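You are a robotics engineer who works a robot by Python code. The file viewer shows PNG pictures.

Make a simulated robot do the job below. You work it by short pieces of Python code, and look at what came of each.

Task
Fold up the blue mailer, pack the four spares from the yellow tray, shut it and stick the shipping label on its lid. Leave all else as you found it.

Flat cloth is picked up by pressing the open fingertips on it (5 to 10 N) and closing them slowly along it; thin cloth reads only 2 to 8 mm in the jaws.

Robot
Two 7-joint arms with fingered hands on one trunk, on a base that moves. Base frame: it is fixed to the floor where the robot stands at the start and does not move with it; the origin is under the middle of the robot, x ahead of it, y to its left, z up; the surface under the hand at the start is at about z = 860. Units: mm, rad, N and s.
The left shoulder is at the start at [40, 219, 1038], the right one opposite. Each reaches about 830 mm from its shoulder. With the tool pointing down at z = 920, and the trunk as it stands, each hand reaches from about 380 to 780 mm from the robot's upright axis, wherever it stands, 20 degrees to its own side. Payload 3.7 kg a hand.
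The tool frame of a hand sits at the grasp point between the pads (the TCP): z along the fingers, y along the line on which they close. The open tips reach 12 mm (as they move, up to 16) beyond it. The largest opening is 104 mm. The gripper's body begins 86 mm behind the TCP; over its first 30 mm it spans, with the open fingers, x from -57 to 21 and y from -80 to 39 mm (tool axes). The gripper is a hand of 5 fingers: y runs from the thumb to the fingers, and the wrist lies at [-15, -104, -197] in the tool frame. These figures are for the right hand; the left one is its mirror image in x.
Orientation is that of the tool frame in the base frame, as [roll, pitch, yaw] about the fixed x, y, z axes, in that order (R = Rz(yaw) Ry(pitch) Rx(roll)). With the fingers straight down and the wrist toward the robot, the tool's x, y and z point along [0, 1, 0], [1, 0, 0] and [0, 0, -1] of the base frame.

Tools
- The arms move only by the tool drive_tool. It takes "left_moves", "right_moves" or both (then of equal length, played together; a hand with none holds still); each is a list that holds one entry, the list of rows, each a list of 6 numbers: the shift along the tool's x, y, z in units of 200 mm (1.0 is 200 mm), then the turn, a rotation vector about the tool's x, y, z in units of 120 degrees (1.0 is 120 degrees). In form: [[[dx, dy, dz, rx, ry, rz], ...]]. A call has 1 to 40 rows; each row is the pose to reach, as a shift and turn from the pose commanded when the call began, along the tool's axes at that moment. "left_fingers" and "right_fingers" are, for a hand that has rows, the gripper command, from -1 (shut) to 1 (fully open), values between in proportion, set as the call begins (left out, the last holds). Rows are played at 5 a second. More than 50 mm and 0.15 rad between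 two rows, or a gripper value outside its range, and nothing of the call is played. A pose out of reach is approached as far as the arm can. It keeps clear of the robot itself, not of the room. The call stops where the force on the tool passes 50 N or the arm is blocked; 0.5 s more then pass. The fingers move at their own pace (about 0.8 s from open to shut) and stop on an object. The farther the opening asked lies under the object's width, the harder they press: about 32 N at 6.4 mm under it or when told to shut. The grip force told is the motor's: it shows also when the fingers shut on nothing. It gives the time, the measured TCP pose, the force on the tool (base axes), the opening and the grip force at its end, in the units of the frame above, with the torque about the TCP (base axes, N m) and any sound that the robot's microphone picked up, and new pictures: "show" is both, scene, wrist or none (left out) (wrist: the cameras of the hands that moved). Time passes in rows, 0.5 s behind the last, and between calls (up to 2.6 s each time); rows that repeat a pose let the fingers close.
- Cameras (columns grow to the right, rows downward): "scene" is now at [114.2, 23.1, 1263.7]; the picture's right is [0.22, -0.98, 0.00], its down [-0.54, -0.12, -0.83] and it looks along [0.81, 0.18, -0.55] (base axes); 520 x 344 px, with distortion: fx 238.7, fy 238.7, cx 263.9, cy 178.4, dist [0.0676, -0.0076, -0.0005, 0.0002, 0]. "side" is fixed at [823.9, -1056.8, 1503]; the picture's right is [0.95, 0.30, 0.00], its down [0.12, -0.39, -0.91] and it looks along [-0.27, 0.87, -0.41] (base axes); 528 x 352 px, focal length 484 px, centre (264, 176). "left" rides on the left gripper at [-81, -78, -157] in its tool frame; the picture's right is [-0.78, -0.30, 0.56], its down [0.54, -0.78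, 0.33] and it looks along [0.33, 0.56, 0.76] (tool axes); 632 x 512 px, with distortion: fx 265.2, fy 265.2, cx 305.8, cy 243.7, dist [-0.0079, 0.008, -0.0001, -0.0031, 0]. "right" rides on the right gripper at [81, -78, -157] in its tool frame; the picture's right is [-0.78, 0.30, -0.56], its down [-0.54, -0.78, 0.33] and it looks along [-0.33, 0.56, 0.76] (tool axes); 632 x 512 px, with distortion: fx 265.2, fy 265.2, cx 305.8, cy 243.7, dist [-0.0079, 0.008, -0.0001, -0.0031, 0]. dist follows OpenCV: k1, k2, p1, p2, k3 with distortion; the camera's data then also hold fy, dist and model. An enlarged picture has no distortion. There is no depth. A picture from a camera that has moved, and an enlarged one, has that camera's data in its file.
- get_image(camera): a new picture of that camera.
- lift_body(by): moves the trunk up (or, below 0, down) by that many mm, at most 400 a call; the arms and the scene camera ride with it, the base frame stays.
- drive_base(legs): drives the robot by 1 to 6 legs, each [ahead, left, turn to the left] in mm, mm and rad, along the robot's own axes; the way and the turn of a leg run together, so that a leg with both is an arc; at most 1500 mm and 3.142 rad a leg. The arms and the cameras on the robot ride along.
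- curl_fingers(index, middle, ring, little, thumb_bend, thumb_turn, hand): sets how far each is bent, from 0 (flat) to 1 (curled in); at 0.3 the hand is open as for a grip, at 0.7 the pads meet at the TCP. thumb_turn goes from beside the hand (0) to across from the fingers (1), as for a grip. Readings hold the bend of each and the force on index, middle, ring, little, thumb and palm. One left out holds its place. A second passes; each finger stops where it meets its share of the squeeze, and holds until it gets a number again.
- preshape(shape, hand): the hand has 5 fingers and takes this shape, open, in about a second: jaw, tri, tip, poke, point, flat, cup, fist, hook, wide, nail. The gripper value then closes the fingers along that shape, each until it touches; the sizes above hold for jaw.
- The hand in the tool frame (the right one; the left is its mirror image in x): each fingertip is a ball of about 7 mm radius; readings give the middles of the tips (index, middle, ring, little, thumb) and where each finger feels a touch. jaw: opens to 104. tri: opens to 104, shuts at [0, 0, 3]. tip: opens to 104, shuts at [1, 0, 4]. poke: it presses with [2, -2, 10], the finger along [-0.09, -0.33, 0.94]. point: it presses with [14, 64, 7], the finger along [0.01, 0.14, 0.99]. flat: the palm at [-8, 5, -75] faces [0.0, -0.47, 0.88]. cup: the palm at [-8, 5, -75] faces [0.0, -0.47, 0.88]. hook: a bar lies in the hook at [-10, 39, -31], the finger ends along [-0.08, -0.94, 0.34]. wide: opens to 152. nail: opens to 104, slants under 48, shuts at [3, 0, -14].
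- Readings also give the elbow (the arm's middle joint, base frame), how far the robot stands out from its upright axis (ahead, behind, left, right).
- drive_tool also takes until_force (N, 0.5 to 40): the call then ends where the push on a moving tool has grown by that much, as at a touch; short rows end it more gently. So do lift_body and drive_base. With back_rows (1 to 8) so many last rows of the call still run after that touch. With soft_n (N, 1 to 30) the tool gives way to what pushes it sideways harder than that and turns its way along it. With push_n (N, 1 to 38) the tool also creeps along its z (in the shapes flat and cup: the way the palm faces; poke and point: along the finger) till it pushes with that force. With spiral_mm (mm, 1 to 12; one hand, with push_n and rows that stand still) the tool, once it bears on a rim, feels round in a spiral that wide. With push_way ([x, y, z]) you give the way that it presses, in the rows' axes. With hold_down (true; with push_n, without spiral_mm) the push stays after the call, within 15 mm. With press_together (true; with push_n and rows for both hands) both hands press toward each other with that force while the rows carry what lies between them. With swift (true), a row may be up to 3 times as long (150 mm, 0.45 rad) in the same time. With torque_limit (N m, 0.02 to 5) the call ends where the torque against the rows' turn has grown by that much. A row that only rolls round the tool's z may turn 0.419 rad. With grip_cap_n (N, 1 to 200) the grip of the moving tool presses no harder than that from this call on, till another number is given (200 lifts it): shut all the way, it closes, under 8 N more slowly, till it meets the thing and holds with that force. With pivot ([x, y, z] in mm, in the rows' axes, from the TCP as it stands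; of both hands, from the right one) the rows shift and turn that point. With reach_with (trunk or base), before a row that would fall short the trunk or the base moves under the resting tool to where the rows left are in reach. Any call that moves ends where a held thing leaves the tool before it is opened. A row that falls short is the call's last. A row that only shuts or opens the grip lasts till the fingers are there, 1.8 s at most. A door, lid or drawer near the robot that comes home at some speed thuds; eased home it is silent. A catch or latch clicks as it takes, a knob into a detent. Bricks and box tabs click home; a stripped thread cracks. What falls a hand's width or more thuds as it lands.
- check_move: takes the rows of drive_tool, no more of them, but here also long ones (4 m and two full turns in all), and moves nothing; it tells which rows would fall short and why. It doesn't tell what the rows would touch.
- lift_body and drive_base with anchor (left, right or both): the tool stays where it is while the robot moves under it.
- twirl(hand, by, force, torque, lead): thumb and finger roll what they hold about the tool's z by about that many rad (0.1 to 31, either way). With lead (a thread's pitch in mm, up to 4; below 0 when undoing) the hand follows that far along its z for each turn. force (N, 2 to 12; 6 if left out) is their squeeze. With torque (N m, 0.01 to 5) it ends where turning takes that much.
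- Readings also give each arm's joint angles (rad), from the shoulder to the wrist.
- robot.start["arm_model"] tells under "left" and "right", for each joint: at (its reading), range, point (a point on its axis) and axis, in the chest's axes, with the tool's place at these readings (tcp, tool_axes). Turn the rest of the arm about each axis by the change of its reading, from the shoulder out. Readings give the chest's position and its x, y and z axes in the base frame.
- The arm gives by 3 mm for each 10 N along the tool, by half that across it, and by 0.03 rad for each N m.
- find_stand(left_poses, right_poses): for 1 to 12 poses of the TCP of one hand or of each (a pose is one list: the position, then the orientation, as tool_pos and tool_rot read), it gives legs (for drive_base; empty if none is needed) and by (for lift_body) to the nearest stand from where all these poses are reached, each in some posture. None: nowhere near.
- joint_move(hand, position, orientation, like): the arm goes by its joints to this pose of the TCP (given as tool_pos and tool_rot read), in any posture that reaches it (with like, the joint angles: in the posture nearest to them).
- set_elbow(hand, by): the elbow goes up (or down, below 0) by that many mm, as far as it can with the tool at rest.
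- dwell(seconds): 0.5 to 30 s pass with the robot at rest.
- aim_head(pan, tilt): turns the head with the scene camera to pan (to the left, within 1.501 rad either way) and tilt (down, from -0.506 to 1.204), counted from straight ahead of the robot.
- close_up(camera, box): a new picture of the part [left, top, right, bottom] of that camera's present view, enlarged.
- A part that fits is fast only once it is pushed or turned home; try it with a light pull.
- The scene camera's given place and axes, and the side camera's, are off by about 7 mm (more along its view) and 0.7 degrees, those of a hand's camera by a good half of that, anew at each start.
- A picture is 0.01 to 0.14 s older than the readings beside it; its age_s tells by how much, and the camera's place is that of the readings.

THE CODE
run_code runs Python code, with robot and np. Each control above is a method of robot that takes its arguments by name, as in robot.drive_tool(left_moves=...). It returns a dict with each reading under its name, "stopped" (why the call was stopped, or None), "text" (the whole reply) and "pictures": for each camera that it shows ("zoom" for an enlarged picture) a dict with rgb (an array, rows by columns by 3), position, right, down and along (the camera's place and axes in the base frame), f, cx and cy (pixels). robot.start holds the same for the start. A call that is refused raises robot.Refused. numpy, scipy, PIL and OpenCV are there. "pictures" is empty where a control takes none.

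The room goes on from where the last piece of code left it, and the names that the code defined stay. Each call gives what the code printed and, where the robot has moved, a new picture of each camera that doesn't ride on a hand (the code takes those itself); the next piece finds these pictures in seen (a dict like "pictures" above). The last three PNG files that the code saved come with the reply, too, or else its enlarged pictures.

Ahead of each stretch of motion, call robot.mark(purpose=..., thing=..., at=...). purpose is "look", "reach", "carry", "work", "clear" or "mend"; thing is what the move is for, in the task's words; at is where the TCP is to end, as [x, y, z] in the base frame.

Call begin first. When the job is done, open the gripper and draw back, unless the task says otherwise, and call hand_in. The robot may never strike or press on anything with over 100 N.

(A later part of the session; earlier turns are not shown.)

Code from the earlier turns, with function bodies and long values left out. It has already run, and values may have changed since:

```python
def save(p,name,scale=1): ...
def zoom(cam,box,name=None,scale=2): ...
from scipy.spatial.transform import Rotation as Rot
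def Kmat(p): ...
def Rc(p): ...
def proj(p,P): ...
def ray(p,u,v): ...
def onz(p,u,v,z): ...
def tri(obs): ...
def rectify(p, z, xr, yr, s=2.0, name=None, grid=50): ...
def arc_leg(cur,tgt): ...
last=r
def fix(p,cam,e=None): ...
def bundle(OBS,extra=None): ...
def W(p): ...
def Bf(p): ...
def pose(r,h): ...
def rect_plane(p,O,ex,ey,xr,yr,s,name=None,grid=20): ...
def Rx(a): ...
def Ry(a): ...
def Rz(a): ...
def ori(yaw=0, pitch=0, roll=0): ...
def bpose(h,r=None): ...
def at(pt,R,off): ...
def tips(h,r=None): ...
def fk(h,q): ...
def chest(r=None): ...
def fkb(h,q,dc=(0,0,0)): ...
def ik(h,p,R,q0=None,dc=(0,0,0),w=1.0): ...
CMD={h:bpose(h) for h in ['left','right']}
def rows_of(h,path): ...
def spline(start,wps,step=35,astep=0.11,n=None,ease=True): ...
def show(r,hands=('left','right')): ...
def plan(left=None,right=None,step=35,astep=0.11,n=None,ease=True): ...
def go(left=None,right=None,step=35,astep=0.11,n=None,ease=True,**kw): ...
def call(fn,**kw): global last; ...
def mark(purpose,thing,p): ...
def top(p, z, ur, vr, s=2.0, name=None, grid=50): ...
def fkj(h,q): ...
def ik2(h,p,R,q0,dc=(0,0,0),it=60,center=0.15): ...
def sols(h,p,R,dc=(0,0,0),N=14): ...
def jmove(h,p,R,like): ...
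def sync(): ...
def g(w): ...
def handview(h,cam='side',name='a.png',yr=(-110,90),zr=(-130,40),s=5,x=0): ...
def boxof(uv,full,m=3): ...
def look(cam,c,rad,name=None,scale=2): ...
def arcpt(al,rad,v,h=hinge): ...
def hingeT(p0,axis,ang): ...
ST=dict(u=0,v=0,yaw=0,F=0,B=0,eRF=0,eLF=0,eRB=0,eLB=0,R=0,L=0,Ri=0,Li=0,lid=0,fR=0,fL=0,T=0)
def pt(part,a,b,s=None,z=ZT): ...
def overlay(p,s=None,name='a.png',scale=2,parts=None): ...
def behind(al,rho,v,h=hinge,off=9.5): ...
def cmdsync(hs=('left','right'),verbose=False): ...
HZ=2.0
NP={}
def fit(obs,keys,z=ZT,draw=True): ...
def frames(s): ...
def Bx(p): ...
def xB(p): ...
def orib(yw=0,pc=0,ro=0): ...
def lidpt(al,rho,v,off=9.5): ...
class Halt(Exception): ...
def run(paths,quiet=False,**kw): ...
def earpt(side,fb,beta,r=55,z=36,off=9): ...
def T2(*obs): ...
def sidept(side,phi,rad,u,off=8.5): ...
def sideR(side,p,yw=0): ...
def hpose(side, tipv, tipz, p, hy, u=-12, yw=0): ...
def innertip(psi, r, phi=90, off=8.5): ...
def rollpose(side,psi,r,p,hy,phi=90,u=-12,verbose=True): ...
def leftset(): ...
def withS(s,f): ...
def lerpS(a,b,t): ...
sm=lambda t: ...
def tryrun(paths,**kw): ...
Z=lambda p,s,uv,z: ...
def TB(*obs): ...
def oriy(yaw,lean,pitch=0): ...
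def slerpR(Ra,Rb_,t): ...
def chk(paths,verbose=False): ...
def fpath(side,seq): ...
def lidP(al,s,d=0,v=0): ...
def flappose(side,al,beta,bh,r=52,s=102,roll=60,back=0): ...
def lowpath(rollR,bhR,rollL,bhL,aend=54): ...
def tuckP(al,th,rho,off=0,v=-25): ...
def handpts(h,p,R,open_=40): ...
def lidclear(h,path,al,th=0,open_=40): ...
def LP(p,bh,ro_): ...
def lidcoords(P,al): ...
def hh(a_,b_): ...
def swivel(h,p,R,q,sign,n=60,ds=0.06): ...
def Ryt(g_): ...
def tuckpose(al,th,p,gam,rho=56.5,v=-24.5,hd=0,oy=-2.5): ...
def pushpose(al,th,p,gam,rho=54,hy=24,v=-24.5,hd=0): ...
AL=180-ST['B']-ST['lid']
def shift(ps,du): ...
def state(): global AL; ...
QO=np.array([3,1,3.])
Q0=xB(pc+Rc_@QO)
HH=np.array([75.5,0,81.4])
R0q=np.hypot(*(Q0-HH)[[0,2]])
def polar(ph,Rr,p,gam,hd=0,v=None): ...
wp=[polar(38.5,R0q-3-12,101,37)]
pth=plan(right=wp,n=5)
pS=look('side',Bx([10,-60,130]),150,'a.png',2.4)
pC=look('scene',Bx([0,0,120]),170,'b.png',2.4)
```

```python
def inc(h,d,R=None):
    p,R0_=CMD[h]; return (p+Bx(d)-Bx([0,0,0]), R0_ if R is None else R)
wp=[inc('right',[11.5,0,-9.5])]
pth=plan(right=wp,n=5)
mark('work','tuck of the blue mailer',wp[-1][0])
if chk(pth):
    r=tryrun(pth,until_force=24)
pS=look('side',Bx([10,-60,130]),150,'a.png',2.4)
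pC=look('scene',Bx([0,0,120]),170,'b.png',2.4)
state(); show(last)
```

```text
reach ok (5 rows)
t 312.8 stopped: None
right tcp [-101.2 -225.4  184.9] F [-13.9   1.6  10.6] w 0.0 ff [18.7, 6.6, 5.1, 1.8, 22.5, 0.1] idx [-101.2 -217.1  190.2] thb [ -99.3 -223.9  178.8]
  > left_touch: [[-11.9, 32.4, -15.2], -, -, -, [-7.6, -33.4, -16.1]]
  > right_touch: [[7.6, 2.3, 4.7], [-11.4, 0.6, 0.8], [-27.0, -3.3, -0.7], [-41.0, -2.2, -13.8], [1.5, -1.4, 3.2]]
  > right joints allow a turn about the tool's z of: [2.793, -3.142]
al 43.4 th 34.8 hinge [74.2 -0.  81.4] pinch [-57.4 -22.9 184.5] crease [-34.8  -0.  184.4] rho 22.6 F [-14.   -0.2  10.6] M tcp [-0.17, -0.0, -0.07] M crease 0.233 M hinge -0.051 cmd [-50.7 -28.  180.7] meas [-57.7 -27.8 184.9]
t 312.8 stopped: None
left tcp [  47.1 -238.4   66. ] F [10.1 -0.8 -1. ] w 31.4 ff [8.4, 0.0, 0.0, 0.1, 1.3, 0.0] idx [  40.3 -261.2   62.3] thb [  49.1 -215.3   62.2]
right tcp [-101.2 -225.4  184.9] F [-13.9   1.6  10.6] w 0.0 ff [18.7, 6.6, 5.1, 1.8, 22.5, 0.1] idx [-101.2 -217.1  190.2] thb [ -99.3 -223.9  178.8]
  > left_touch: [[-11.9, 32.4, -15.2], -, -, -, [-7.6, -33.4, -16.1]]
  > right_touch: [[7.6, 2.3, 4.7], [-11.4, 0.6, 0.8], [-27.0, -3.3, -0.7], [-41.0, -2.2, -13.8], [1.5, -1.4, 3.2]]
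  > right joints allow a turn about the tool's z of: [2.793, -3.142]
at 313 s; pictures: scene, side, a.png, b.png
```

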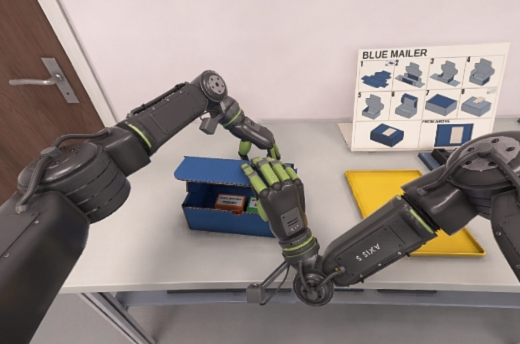

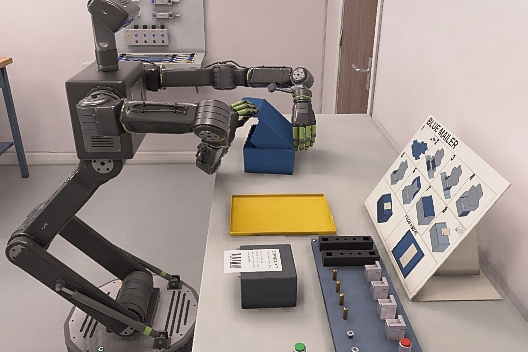

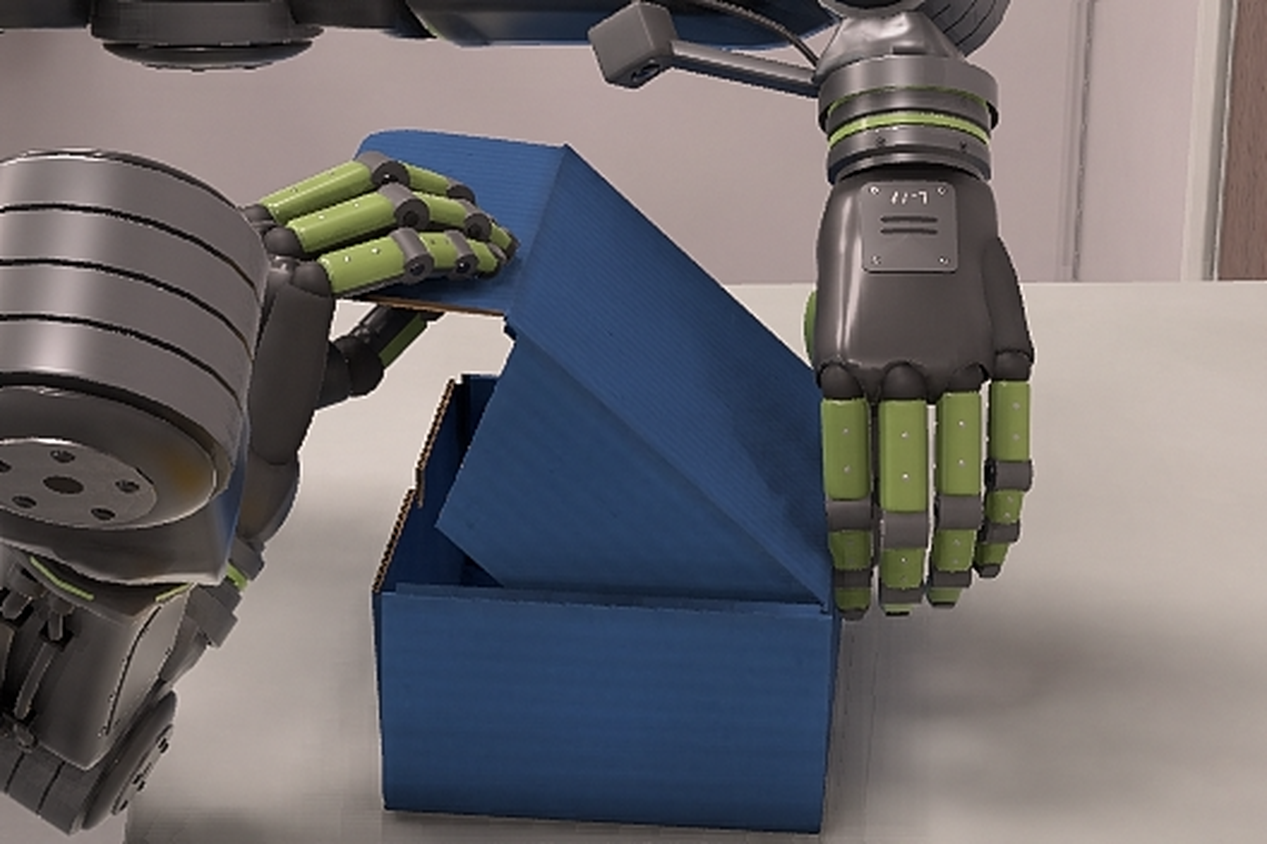

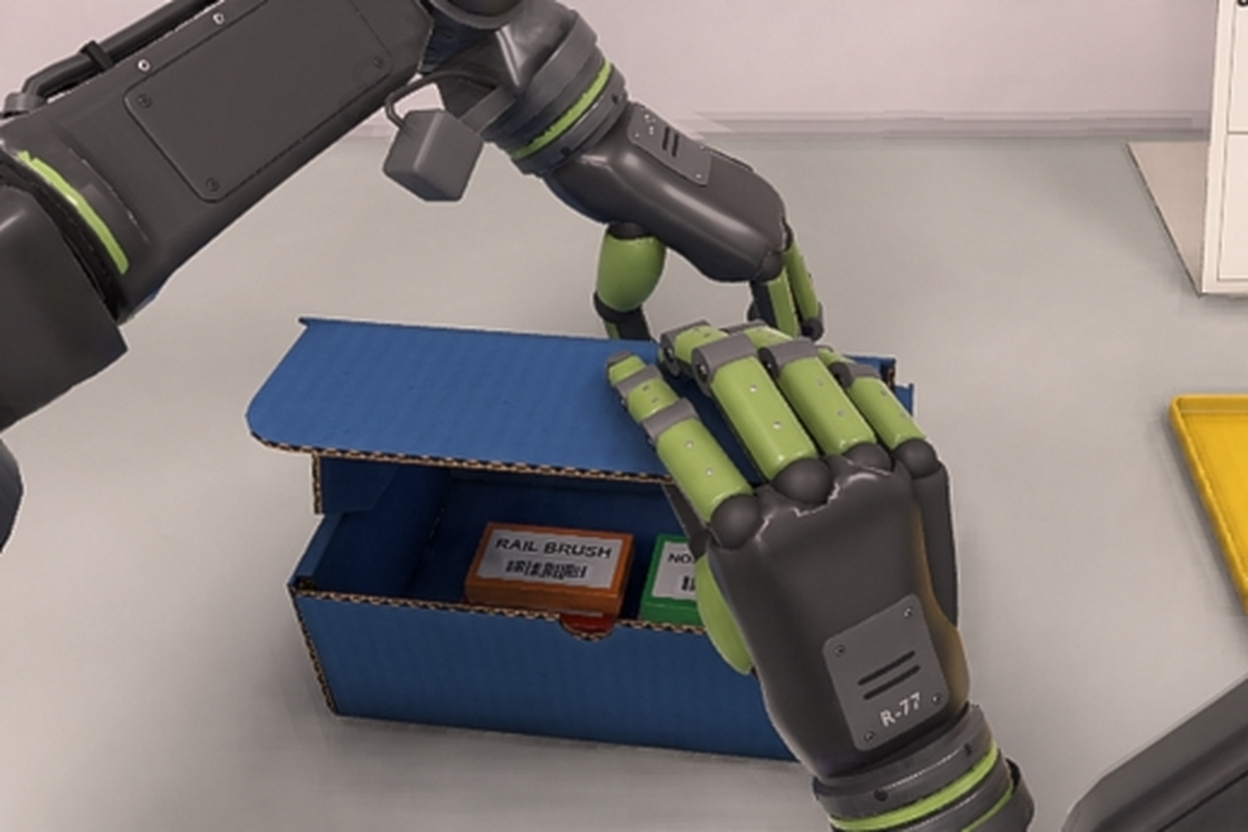

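```python
print(last['right_bend'], last['right_fingertips'])
mark('work','tuck of the blue mailer',bpose('right')[0])
r=call('curl_fingers',middle=0.56,ring=0.53,little=0.5,hand='right')
print(last['right_bend'], last['right_fingertips'])
pS=look('side',Bx([10,-60,130]),150,'a.png',2.4)
pC=look('scene',Bx([0,0,120]),170,'b.png',2.4)
state(); show(last)
```

```text
[0.69, 0.71, 0.71, 0.72, 0.69, 1.0] [[6.6, 5.4, 5.0], [-11.3, 3.5, 2.2], [-27.9, 2.2, -0.1], [-41.9, 2.2, -12.9], [1.1, -6.3, 1.3]]
[0.66, 0.56, 0.55, 0.51, 0.74, 1.0] [[6.1, 8.6, 5.7], [-11.5, 25.2, 3.9], [-30.3, 25.0, 3.1], [-49.6, 30.3, -11.0], [1.5, -2.5, 1.0]]
al 43.4 th 34.8 hinge [74.2 -0.  81.4] pinch [-55.7 -21.9 186.9] crease [-34.8  -0.  184.4] rho 21.0 F [-9.5  0.8  5.8] M tcp [0.12, 0.07, 0.01] M crease 0.193 M hinge -0.158 cmd [-50.7 -28.  180.7] meas [-55.4 -26.9 183.8]
t 314.1 stopped: None
left tcp [  47.5 -238.8   66.2] F [ 8.8 -2.9 -0.2] w 29.8 ff [7.6, 0.1, 0.1, 0.1, 0.8, 0.1] idx [  40.2 -260.7   61.6] thb [  48.3 -216.4   63.1]
right tcp [ -98.8 -224.7  183.8] F [-9.4  2.1  5.8] w 0.0 ff [20.8, 0.0, 0.0, 0.0, 15.3, 1.9] idx [ -98.6 -216.5  192.5] thb [ -98.2 -223.   181.4]
  > left_mean force: [8.48, 1.5, -0.45]
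  > left_touch: [[-13.6, 31.6, -14.6], -, -, -, [-8.9, -32.1, -17.2]]
  > right_mean force: [-9.69, -1.7, 6.88]
  > right_touch: [[6.3, 4.9, 5.1], -, -, -, [0.3, 1.2, 1.8]]
at 314 s; pictures: scene, side, a.png, b.png
```

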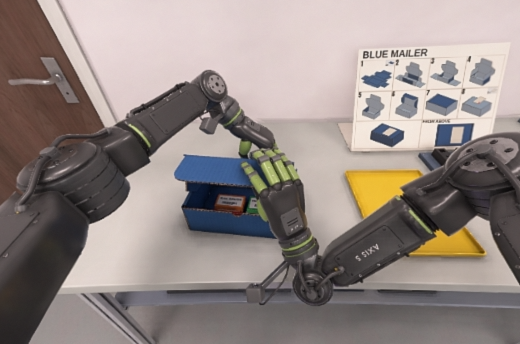

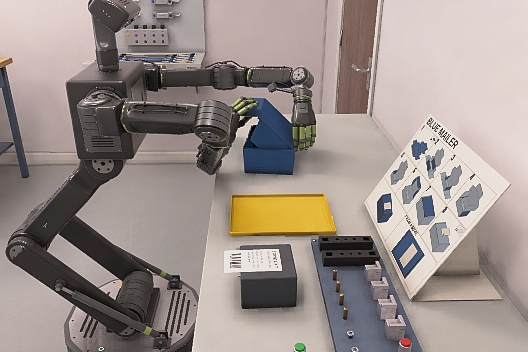

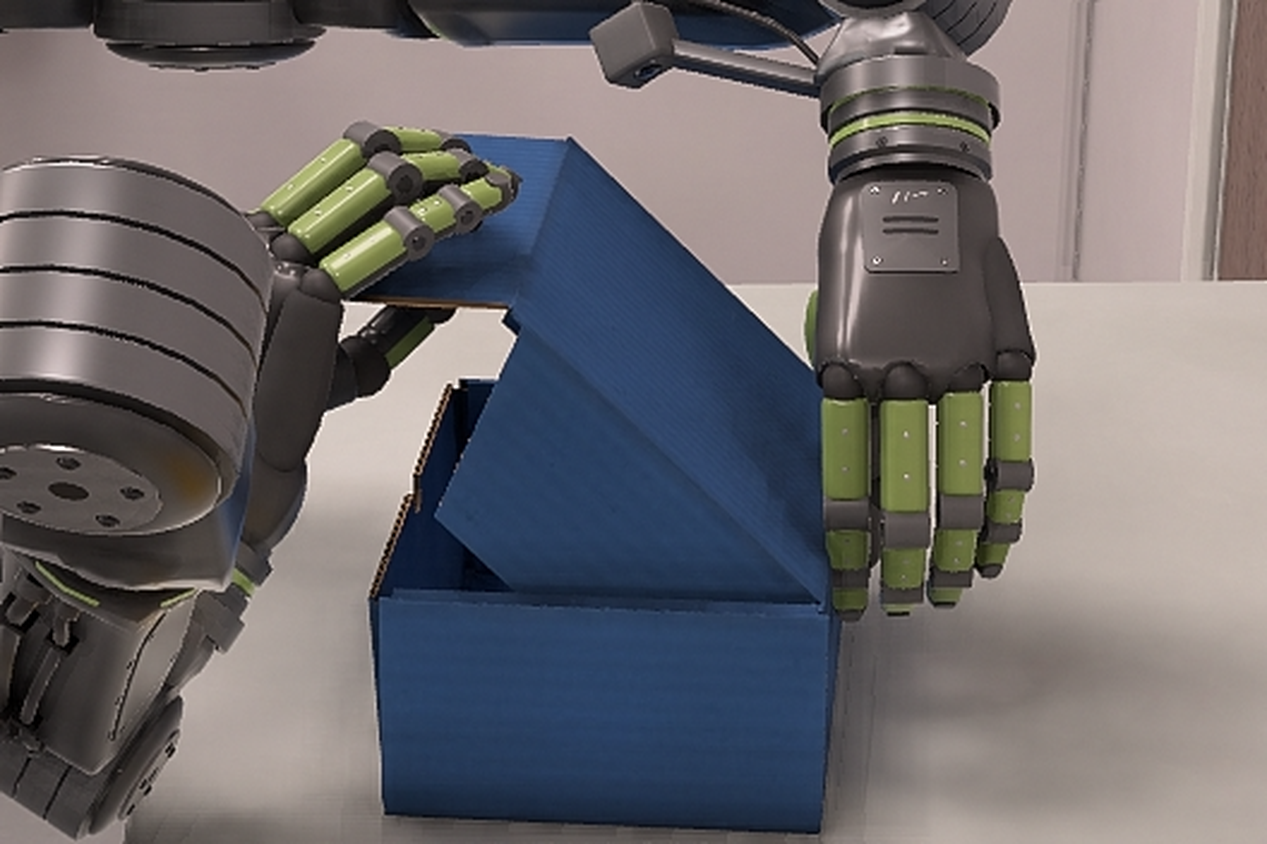

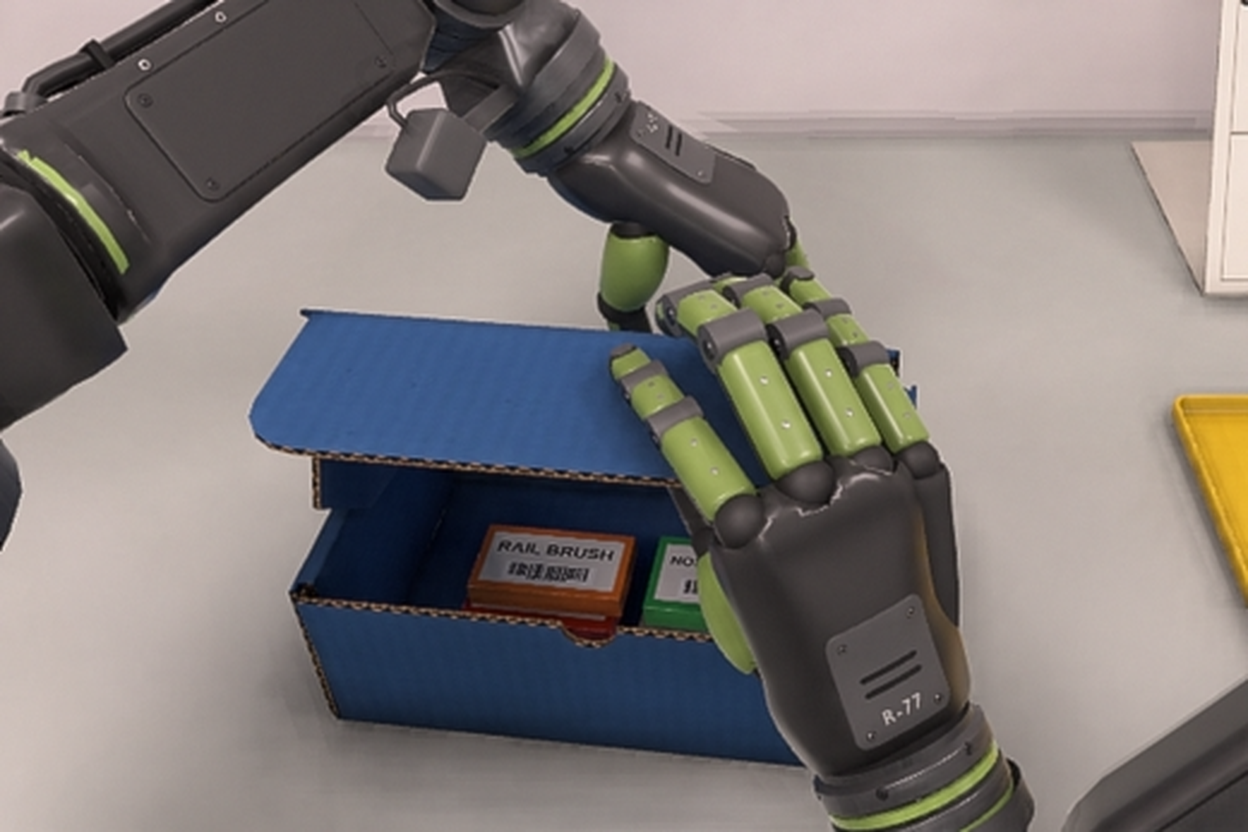

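```python
pR=fix(robot.get_image(camera='right')['pictures']['right'],'right'); save(pR,'c.png',2)
fit([(pS,2.4,{'bRF':(382,811),'bRB':(821,831),'lidL':(572,137),'fwL':(449,385),'fwR':(372,599),'fR2':(436,515),'lidR':(510,308)}),
     (pC,2.4,{'bLF':(338,718),'fwL':(295,598),'lidL':(305,312),'TL':(284,451),'TcL':(253,433),'lidR':(898,352),'fL2':(316,507)})],['u','v','yaw','lid','T'],z=HZ)
state()
for k in ['TL','TcL','TR','TcR','lidL','lidR','fL2','fR2','nL','nR','fwL']:
    part,a,b=NP[k]; P=pt(part,a,b,z=HZ); print(k,xB(P).round(0),((proj(pR,W(P))[0]+.5)*2-.5).round(0))
```

```text
{'u': -37.0, 'v': -204.7, 'yaw': -7.7, 'lid': 42.6, 'T': 42.8} rms mm 0.94 max 2.5
al 44.3 th 42.8 hinge [74.2 -0.  81.4] pinch [-58.8 -23.1 186.9] crease [-33.2  -0.  186.1] rho 25.7 F [-9.5  0.8  5.8] M tcp [0.12, 0.07, 0.01] M crease 0.237 M hinge -0.14 cmd [-53.9 -29.3 180.7] meas [-58.6 -28.1 183.8]
TL [-109.   82.  188.] [300. 399.]
TcL [-104.   95.  188.] [272. 405.]
TR [-109.  -82.  188.] [805. 512.]
TcR [-104.  -96.  188.] [849. 537.]
lidL [-33. 107. 186.] [311. 539.]
lidR [ -33. -107.  186.] [815. 679.]
fL2 [-61. 108. 111.] [ 97. 653.]
fR2 [ -61. -108.  111.] [855. 921.]
nL [-80.  11.  81.] [274. 866.]
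nR [-80. -11.  81.] [373. 907.]
fwL [-80. 116.  81.] [-112.  715.]
at 314 s; pictures: c.png
```

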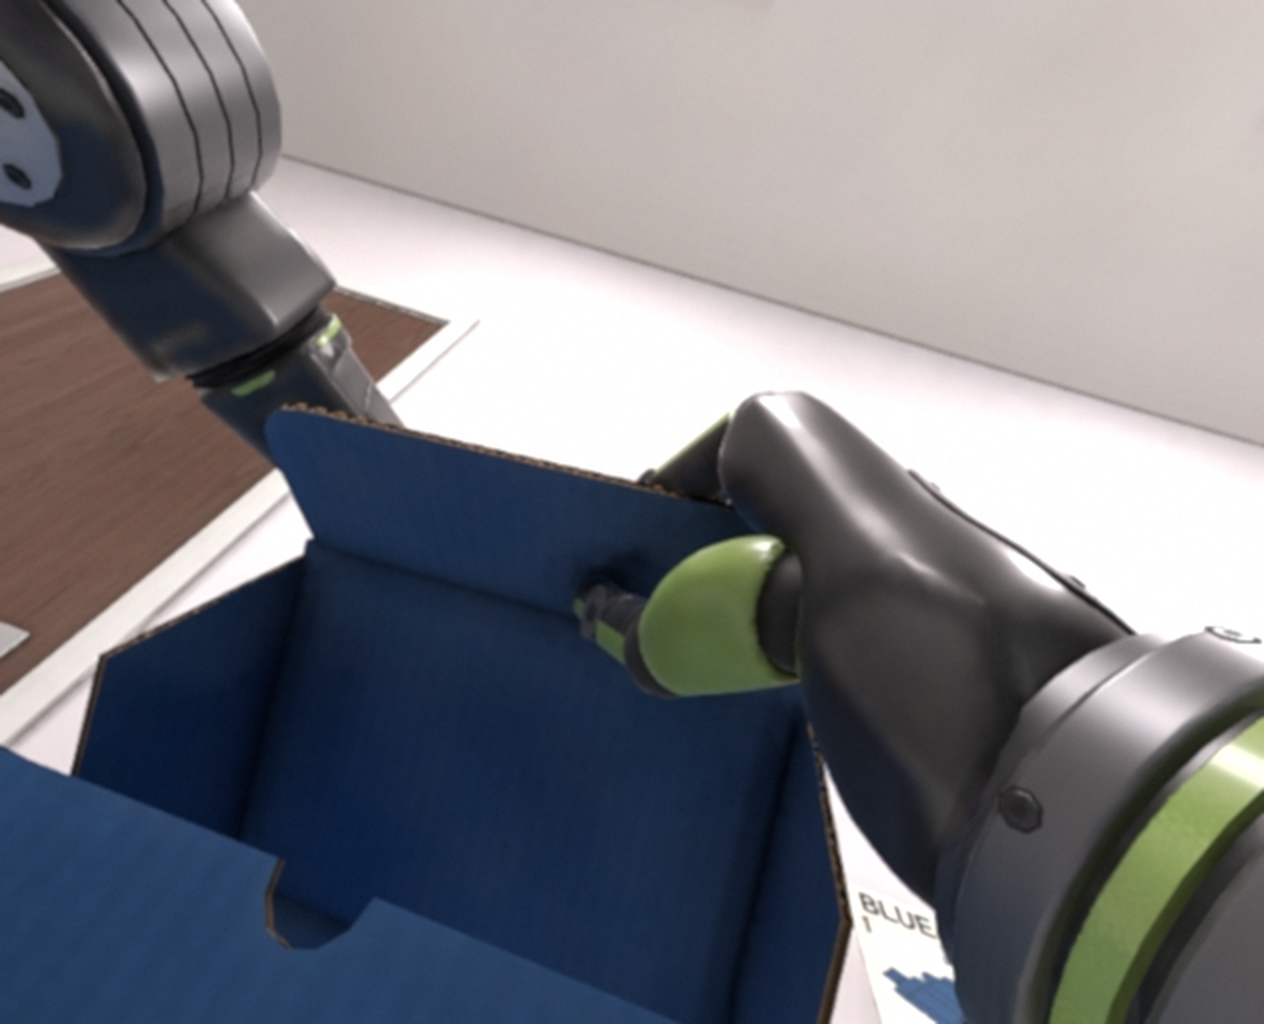

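```python
def pics(extra=False):
    global pS,pC,pR
    pS=look('side',Bx([10,-60,120]),150,'a.png',2.4)
    pC=look('scene',Bx([0,0,110]),170,'b.png',2.4)
    pR=fix(robot.get_image(camera='right')['pictures']['right'],'right'); save(pR,'c.png',2)
def pred(names=('bRF','bRB','bLF','fwL','fwR','TL','TcL','TR','TcR','lidL','lidR','fL2','fR2','nL','nR')):
    for k in names:
        part,a,b=NP[k]; P=pt(part,a,b,z=HZ); print(k,xB(P).round(0),'S',((proj(pS,W(P))[0]+.5)*2.4-.5).round(0),'C',((proj(pC,W(P))[0]+.5)*2.4-.5).round(0),'R',((proj(pR,W(P))[0]+.5)*2-.5).round(0))
wp=[inc('right',[2.5,0,-16])]
pth=plan(right=wp,n=5)
mark('work','tuck of the blue mailer',wp[-1][0])
if chk(pth):
    r=tryrun(pth,until_force=12)
pics(); state(); print(last['right_bend'], last['right_fingertips'])
```

```text
reach ok (5 rows)
t 315.6 stopped: None
right tcp [ -98.9 -224.9  170.3] F [-13.2   2.8  11.9] w 0.0 ff [24.7, 0.0, 0.1, 0.1, 10.9, 3.6] idx [ -99.3 -215.9  183.6] thb [ -99.7 -225.4  171.7]
  > left_touch: [[-11.9, 32.4, -15.4], -, -, -, [-7.7, -31.9, -16.9]]
  > right_touch: [[6.7, 10.0, 6.1], -, -, -, [0.4, 7.1, -0.5]]
  > right joints allow a turn about the tool's z of: [2.793, -3.142]
al 44.3 th 42.8 hinge [74.2 -0.  81.4] pinch [-59.8 -24.2 177.6] crease [-33.2  -0.  186.1] rho 28.0 F [-13.5   1.   11.9] M tcp [0.31, -0.2, -0.05] M crease 0.319 M hinge 0.184 cmd [-51.6 -29.3 164.3] meas [-58.6 -28.3 170.3]
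[0.61, 0.56, 0.55, 0.51, 0.75, 1.0] [[6.6, 13.1, 6.6], [-11.5, 25.2, 3.9], [-30.1, 26.4, 2.9], [-49.6, 30.3, -11.0], [-0.2, 1.5, -0.7]]
at 316 s; pictures: scene, side, a.png, b.png, c.png
```

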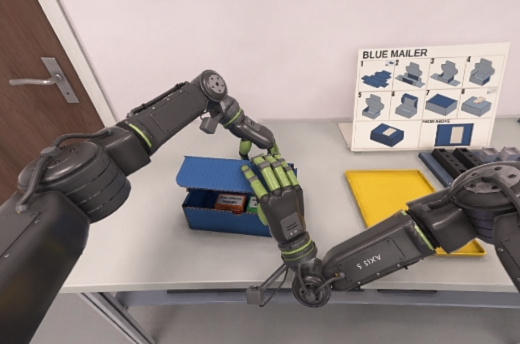

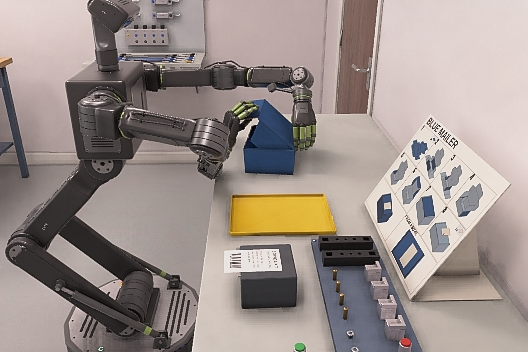

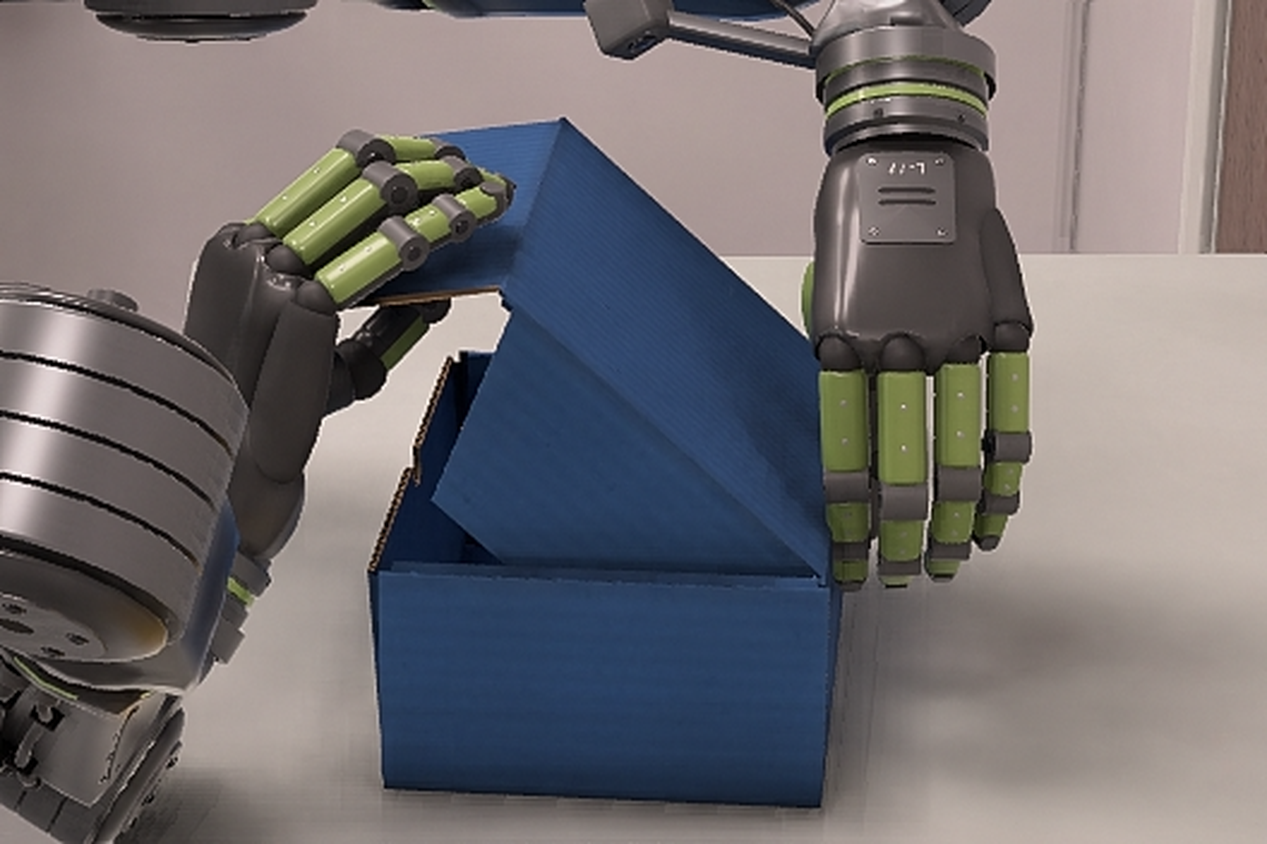

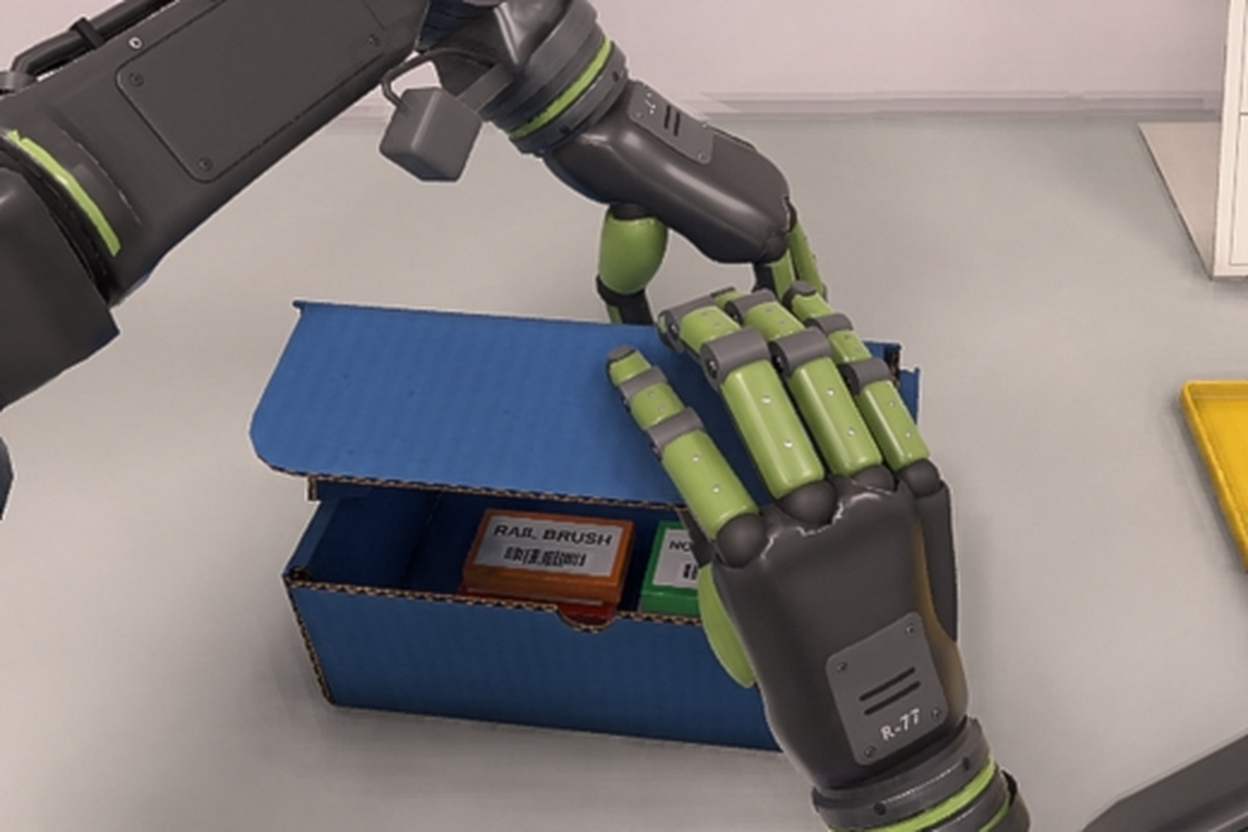

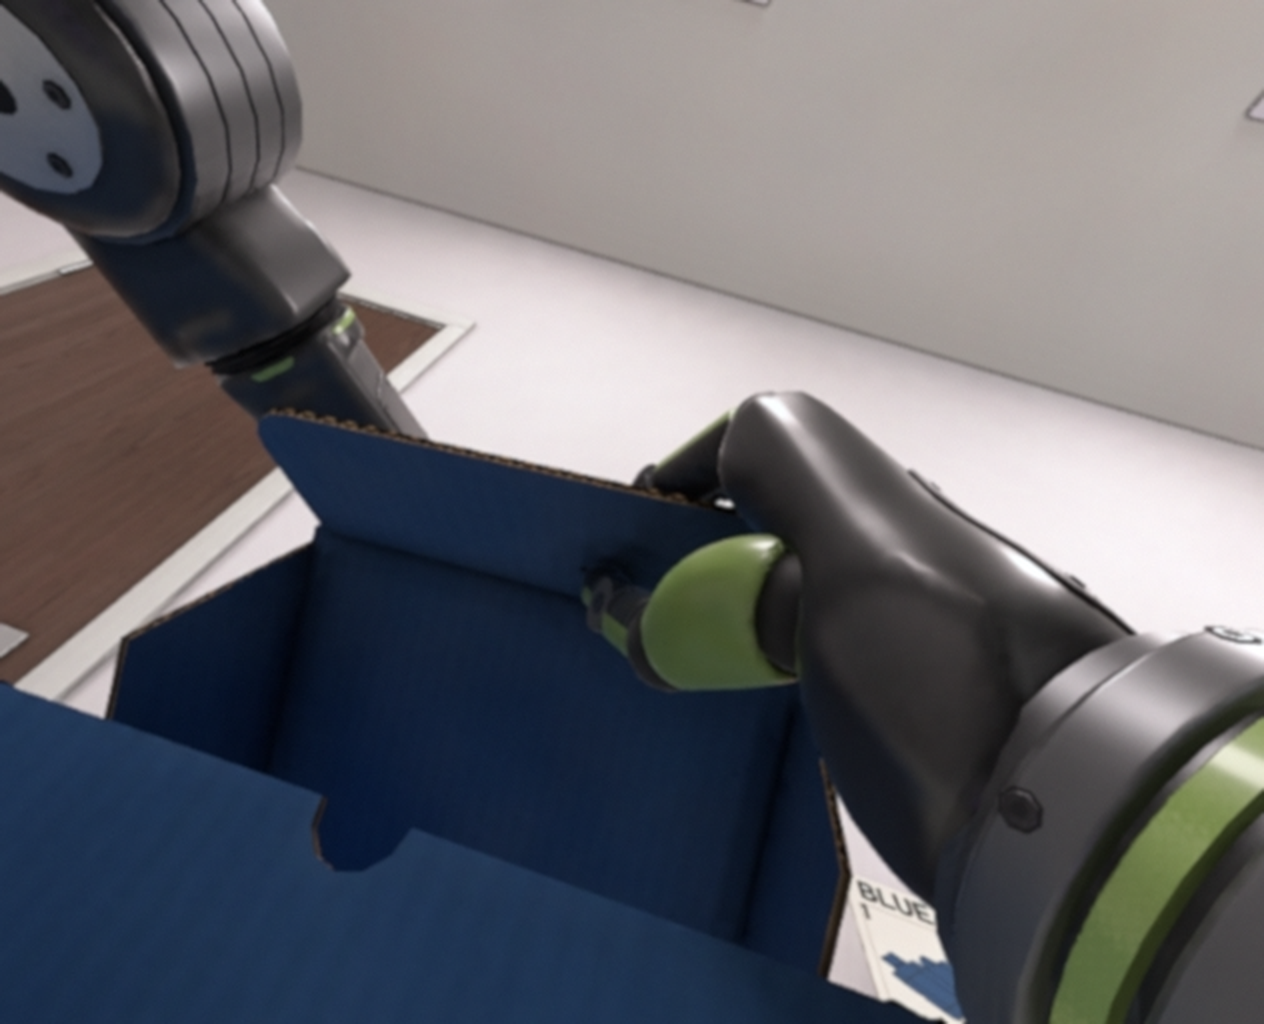

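```python
fit([(pS,2.4,{'bRF':(383,786),'bRB':(821,805),'lidL':(565,119),'fwL':(449,357),'fwR':(371,572),'fR2':(433,500),'lidR':(505,291)}),
     (pC,2.4,{'bLF':(331,704),'fwL':(286,584),'lidL':(298,303),'TL':(284,473),'TcL':(252,450),'lidR':(898,346),'fL2':(311,500)}),
     (pR,2,{'TL':(285,412),'lidL':(321,526),'nL':(322,797),'nR':(411,830),'fL2':(122,637),'fR2':(846,874)})],['u','v','yaw','lid','T'],z=HZ)
state()
p,R=bpose('right'); wr=p+R@np.array([-15,-104,-197]); print('wrist',wr,'elbow',Bf(np.array(last['right_elbow'])),last['right_joint angles'])
tip=Bx(tuckP(AL,ST['T'],76,0,-70)); print('tuck tip in tool',R.T@(tip-p), R.T@(Bx(tuckP(AL,ST['T'],76,0,-90))-p), R.T@(Bx(tuckP(AL,ST['T'],76,0,-50))-p))
q=look('side',wr+[20,0,0],120,'a.png',2.4)
print(((proj(q,W(np.array([-220,wr[1],1])))[0]+.5)*2.4-.5),((proj(q,W(wr))[0]+.5)*2.4-.5), 'px/mm',q['f']*2.4/np.linalg.norm(W(wr)-q['position']))
q2=look('scene',wr+[20,0,0],130,'b.png',2.4)
print(((proj(q2,W(np.array([-220,wr[1],1])))[0]+.5)*2.4-.5),((proj(q2,W(wr))[0]+.5)*2.4-.5), 'px/mm',q2['f']*2.4/np.linalg.norm(W(wr)-q2['position']))
```

```text
{'u': -34.3, 'v': -204.6, 'yaw': -7.9, 'lid': 44.4, 'T': 51.0} rms mm 1.3 max 3.7
al 42.5 th 51.0 hinge [74.2  0.  81.4] pinch [-62.4 -24.9 177.6] crease [-36.4  -0.  182.7] rho 26.5 F [-13.5   1.   11.9] M tcp [0.31, -0.2, -0.05] M crease 0.266 M hinge 0.215 cmd [-54.2 -29.9 164.3] meas [-61.2 -29.  170.3]
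wrist [-236.5 -335.4   33.5] elbow [-217.7 -568.4  214. ] [1.515, 0.349, -2.274, 1.95, -1.278, -1.77, 2.15]
tuck tip in tool [ -3.9  12.8 -62.1] [-19.8  13.3 -74.2] [ 12.   12.3 -50.1]
[631.3 531.2] [568.8 427.4] px/mm 3.5100720296186187
[621.4 495.7] [643.2 497.9] px/mm 3.2901400788434594
at 316 s; pictures: a.png, b.png
```

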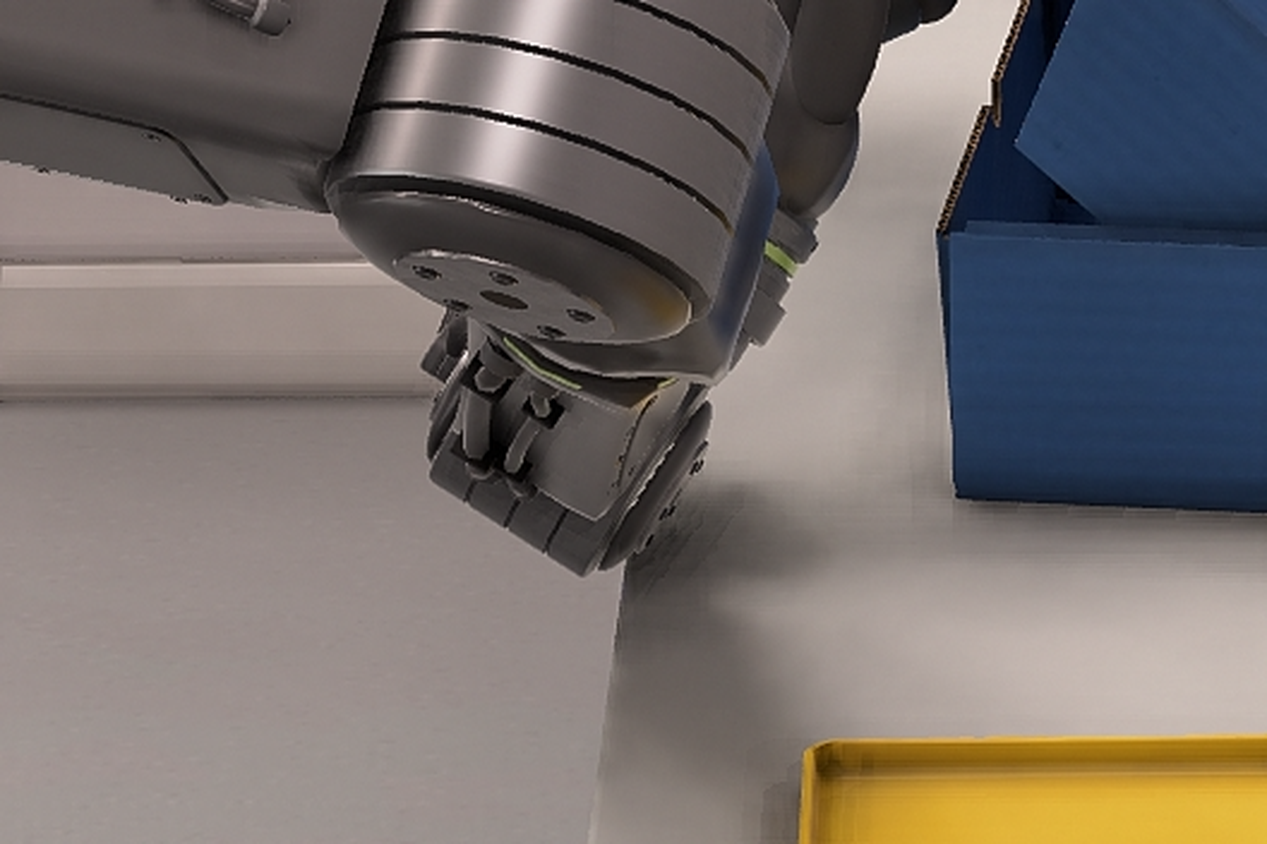

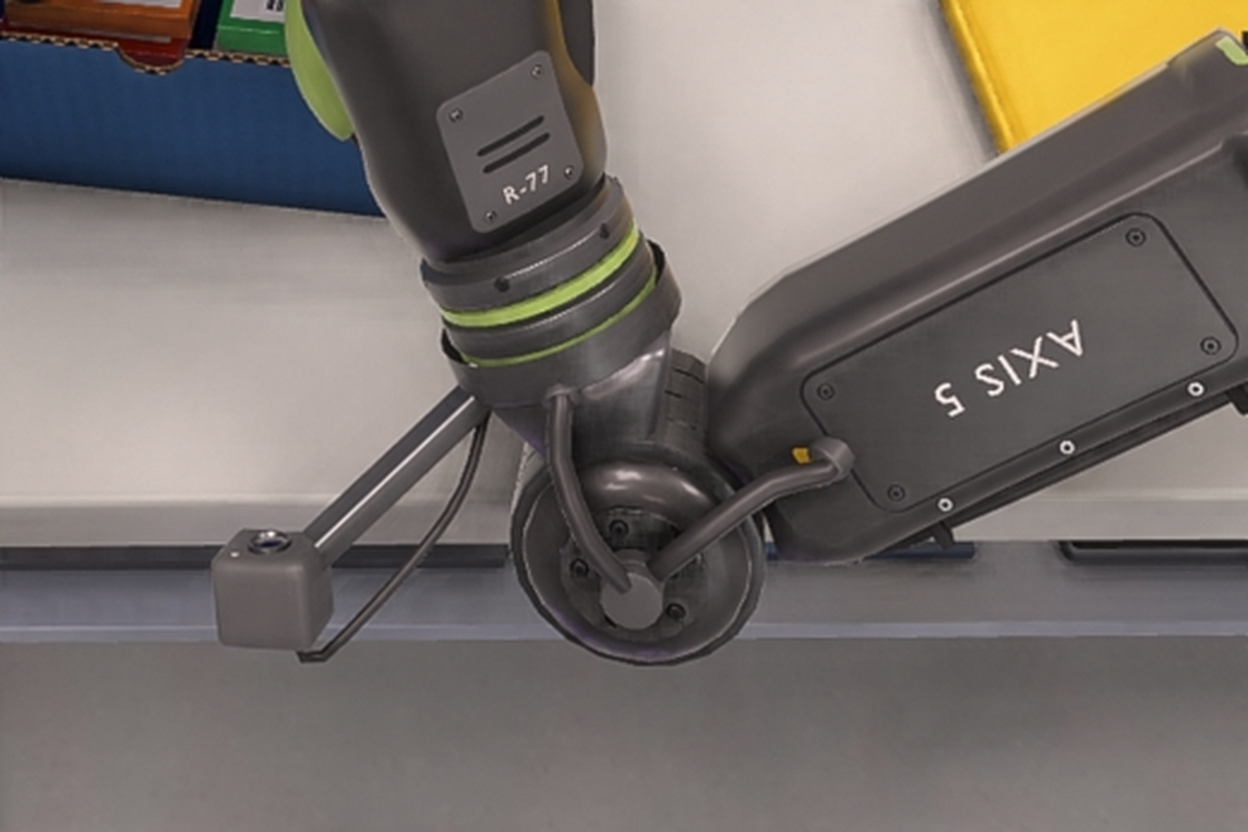

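```python
def about(h,q,d,R):
    p,R0_=CMD[h]; q=np.array(q,float); return (p+R0_@q+Bx(d)-Bx([0,0,0])-R@q,R)
qi=[6.6,13,6.6]
R1=CMD['right'][1]
print(Rot.from_matrix(R1.T@(orib(0,101)@Ryt(37))).magnitude())
wp=[about('right',qi,[0,0,0.5],orib(0,96)@Ryt(36)),about('right',qi,[3,0,-7],orib(0,87)@Ryt(33))]
pth=plan(right=wp,n=6)
for p,R in pth['right']:
    wr=p+R@np.array([-15,-104,-197]); print(wr.round(0),round(np.hypot(wr[0]+220,wr[2]-1)))
mark('work','tuck of the blue mailer',wp[-1][0])
if chk(pth):
    r=tryrun(pth,until_force=10)
pics(); state(); print(last['right_bend'], last['right_fingertips'],last['right_joint angles'])
```

```text
0.0034906585039884645
[-241. -337.   38.] 43
[-247. -335.   44.] 51
[-254. -332.   50.] 60
[-261. -328.   55.] 68
[-266. -325.   59.] 74
[-270. -323.   62.] 79
reach ok (6 rows)
t 317.3 stopped: None
right tcp [ -99.9 -225.   164.7] F [-14.5   3.3  10.4] w 1.7 ff [28.8, 0.1, 0.0, 0.0, 13.5, 0.1] idx [ -97.5 -214.9  177.6] thb [ -99.8 -225.8  164.5]
  > left_touch: [[-12.7, 31.3, -15.4], -, -, -, [-7.6, -31.9, -17.3]]
  > right_touch: [[7.3, 9.5, 6.8], -, -, -, [-0.3, 5.0, -2.5]]
  > right joints allow a turn about the tool's z of: [2.618, -3.142]
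  > the right wrist leant on something, up to 5 N
al 42.5 th 51.0 hinge [74.2  0.  81.4] pinch [-61.6 -24.4 171. ] crease [-36.4  -0.  182.7] rho 27.8 F [-14.9   1.2  10.4] M tcp [0.27, -0.28, 0.18] M crease 0.255 M hinge -0.1 cmd [-54.4 -30.  157.8] meas [-62.1 -29.2 164.7]
[0.62, 0.56, 0.54, 0.51, 0.74, 1.0] [[8.4, 12.7, 6.5], [-11.5, 25.2, 3.9], [-30.1, 26.4, 2.9], [-49.6, 30.3, -11.0], [-0.7, -0.2, -0.3]] [1.403, 0.419, -2.087, 2.098, -1.121, -1.66, 2.049]
at 318 s; pictures: scene, side, a.png, b.png, c.png
```

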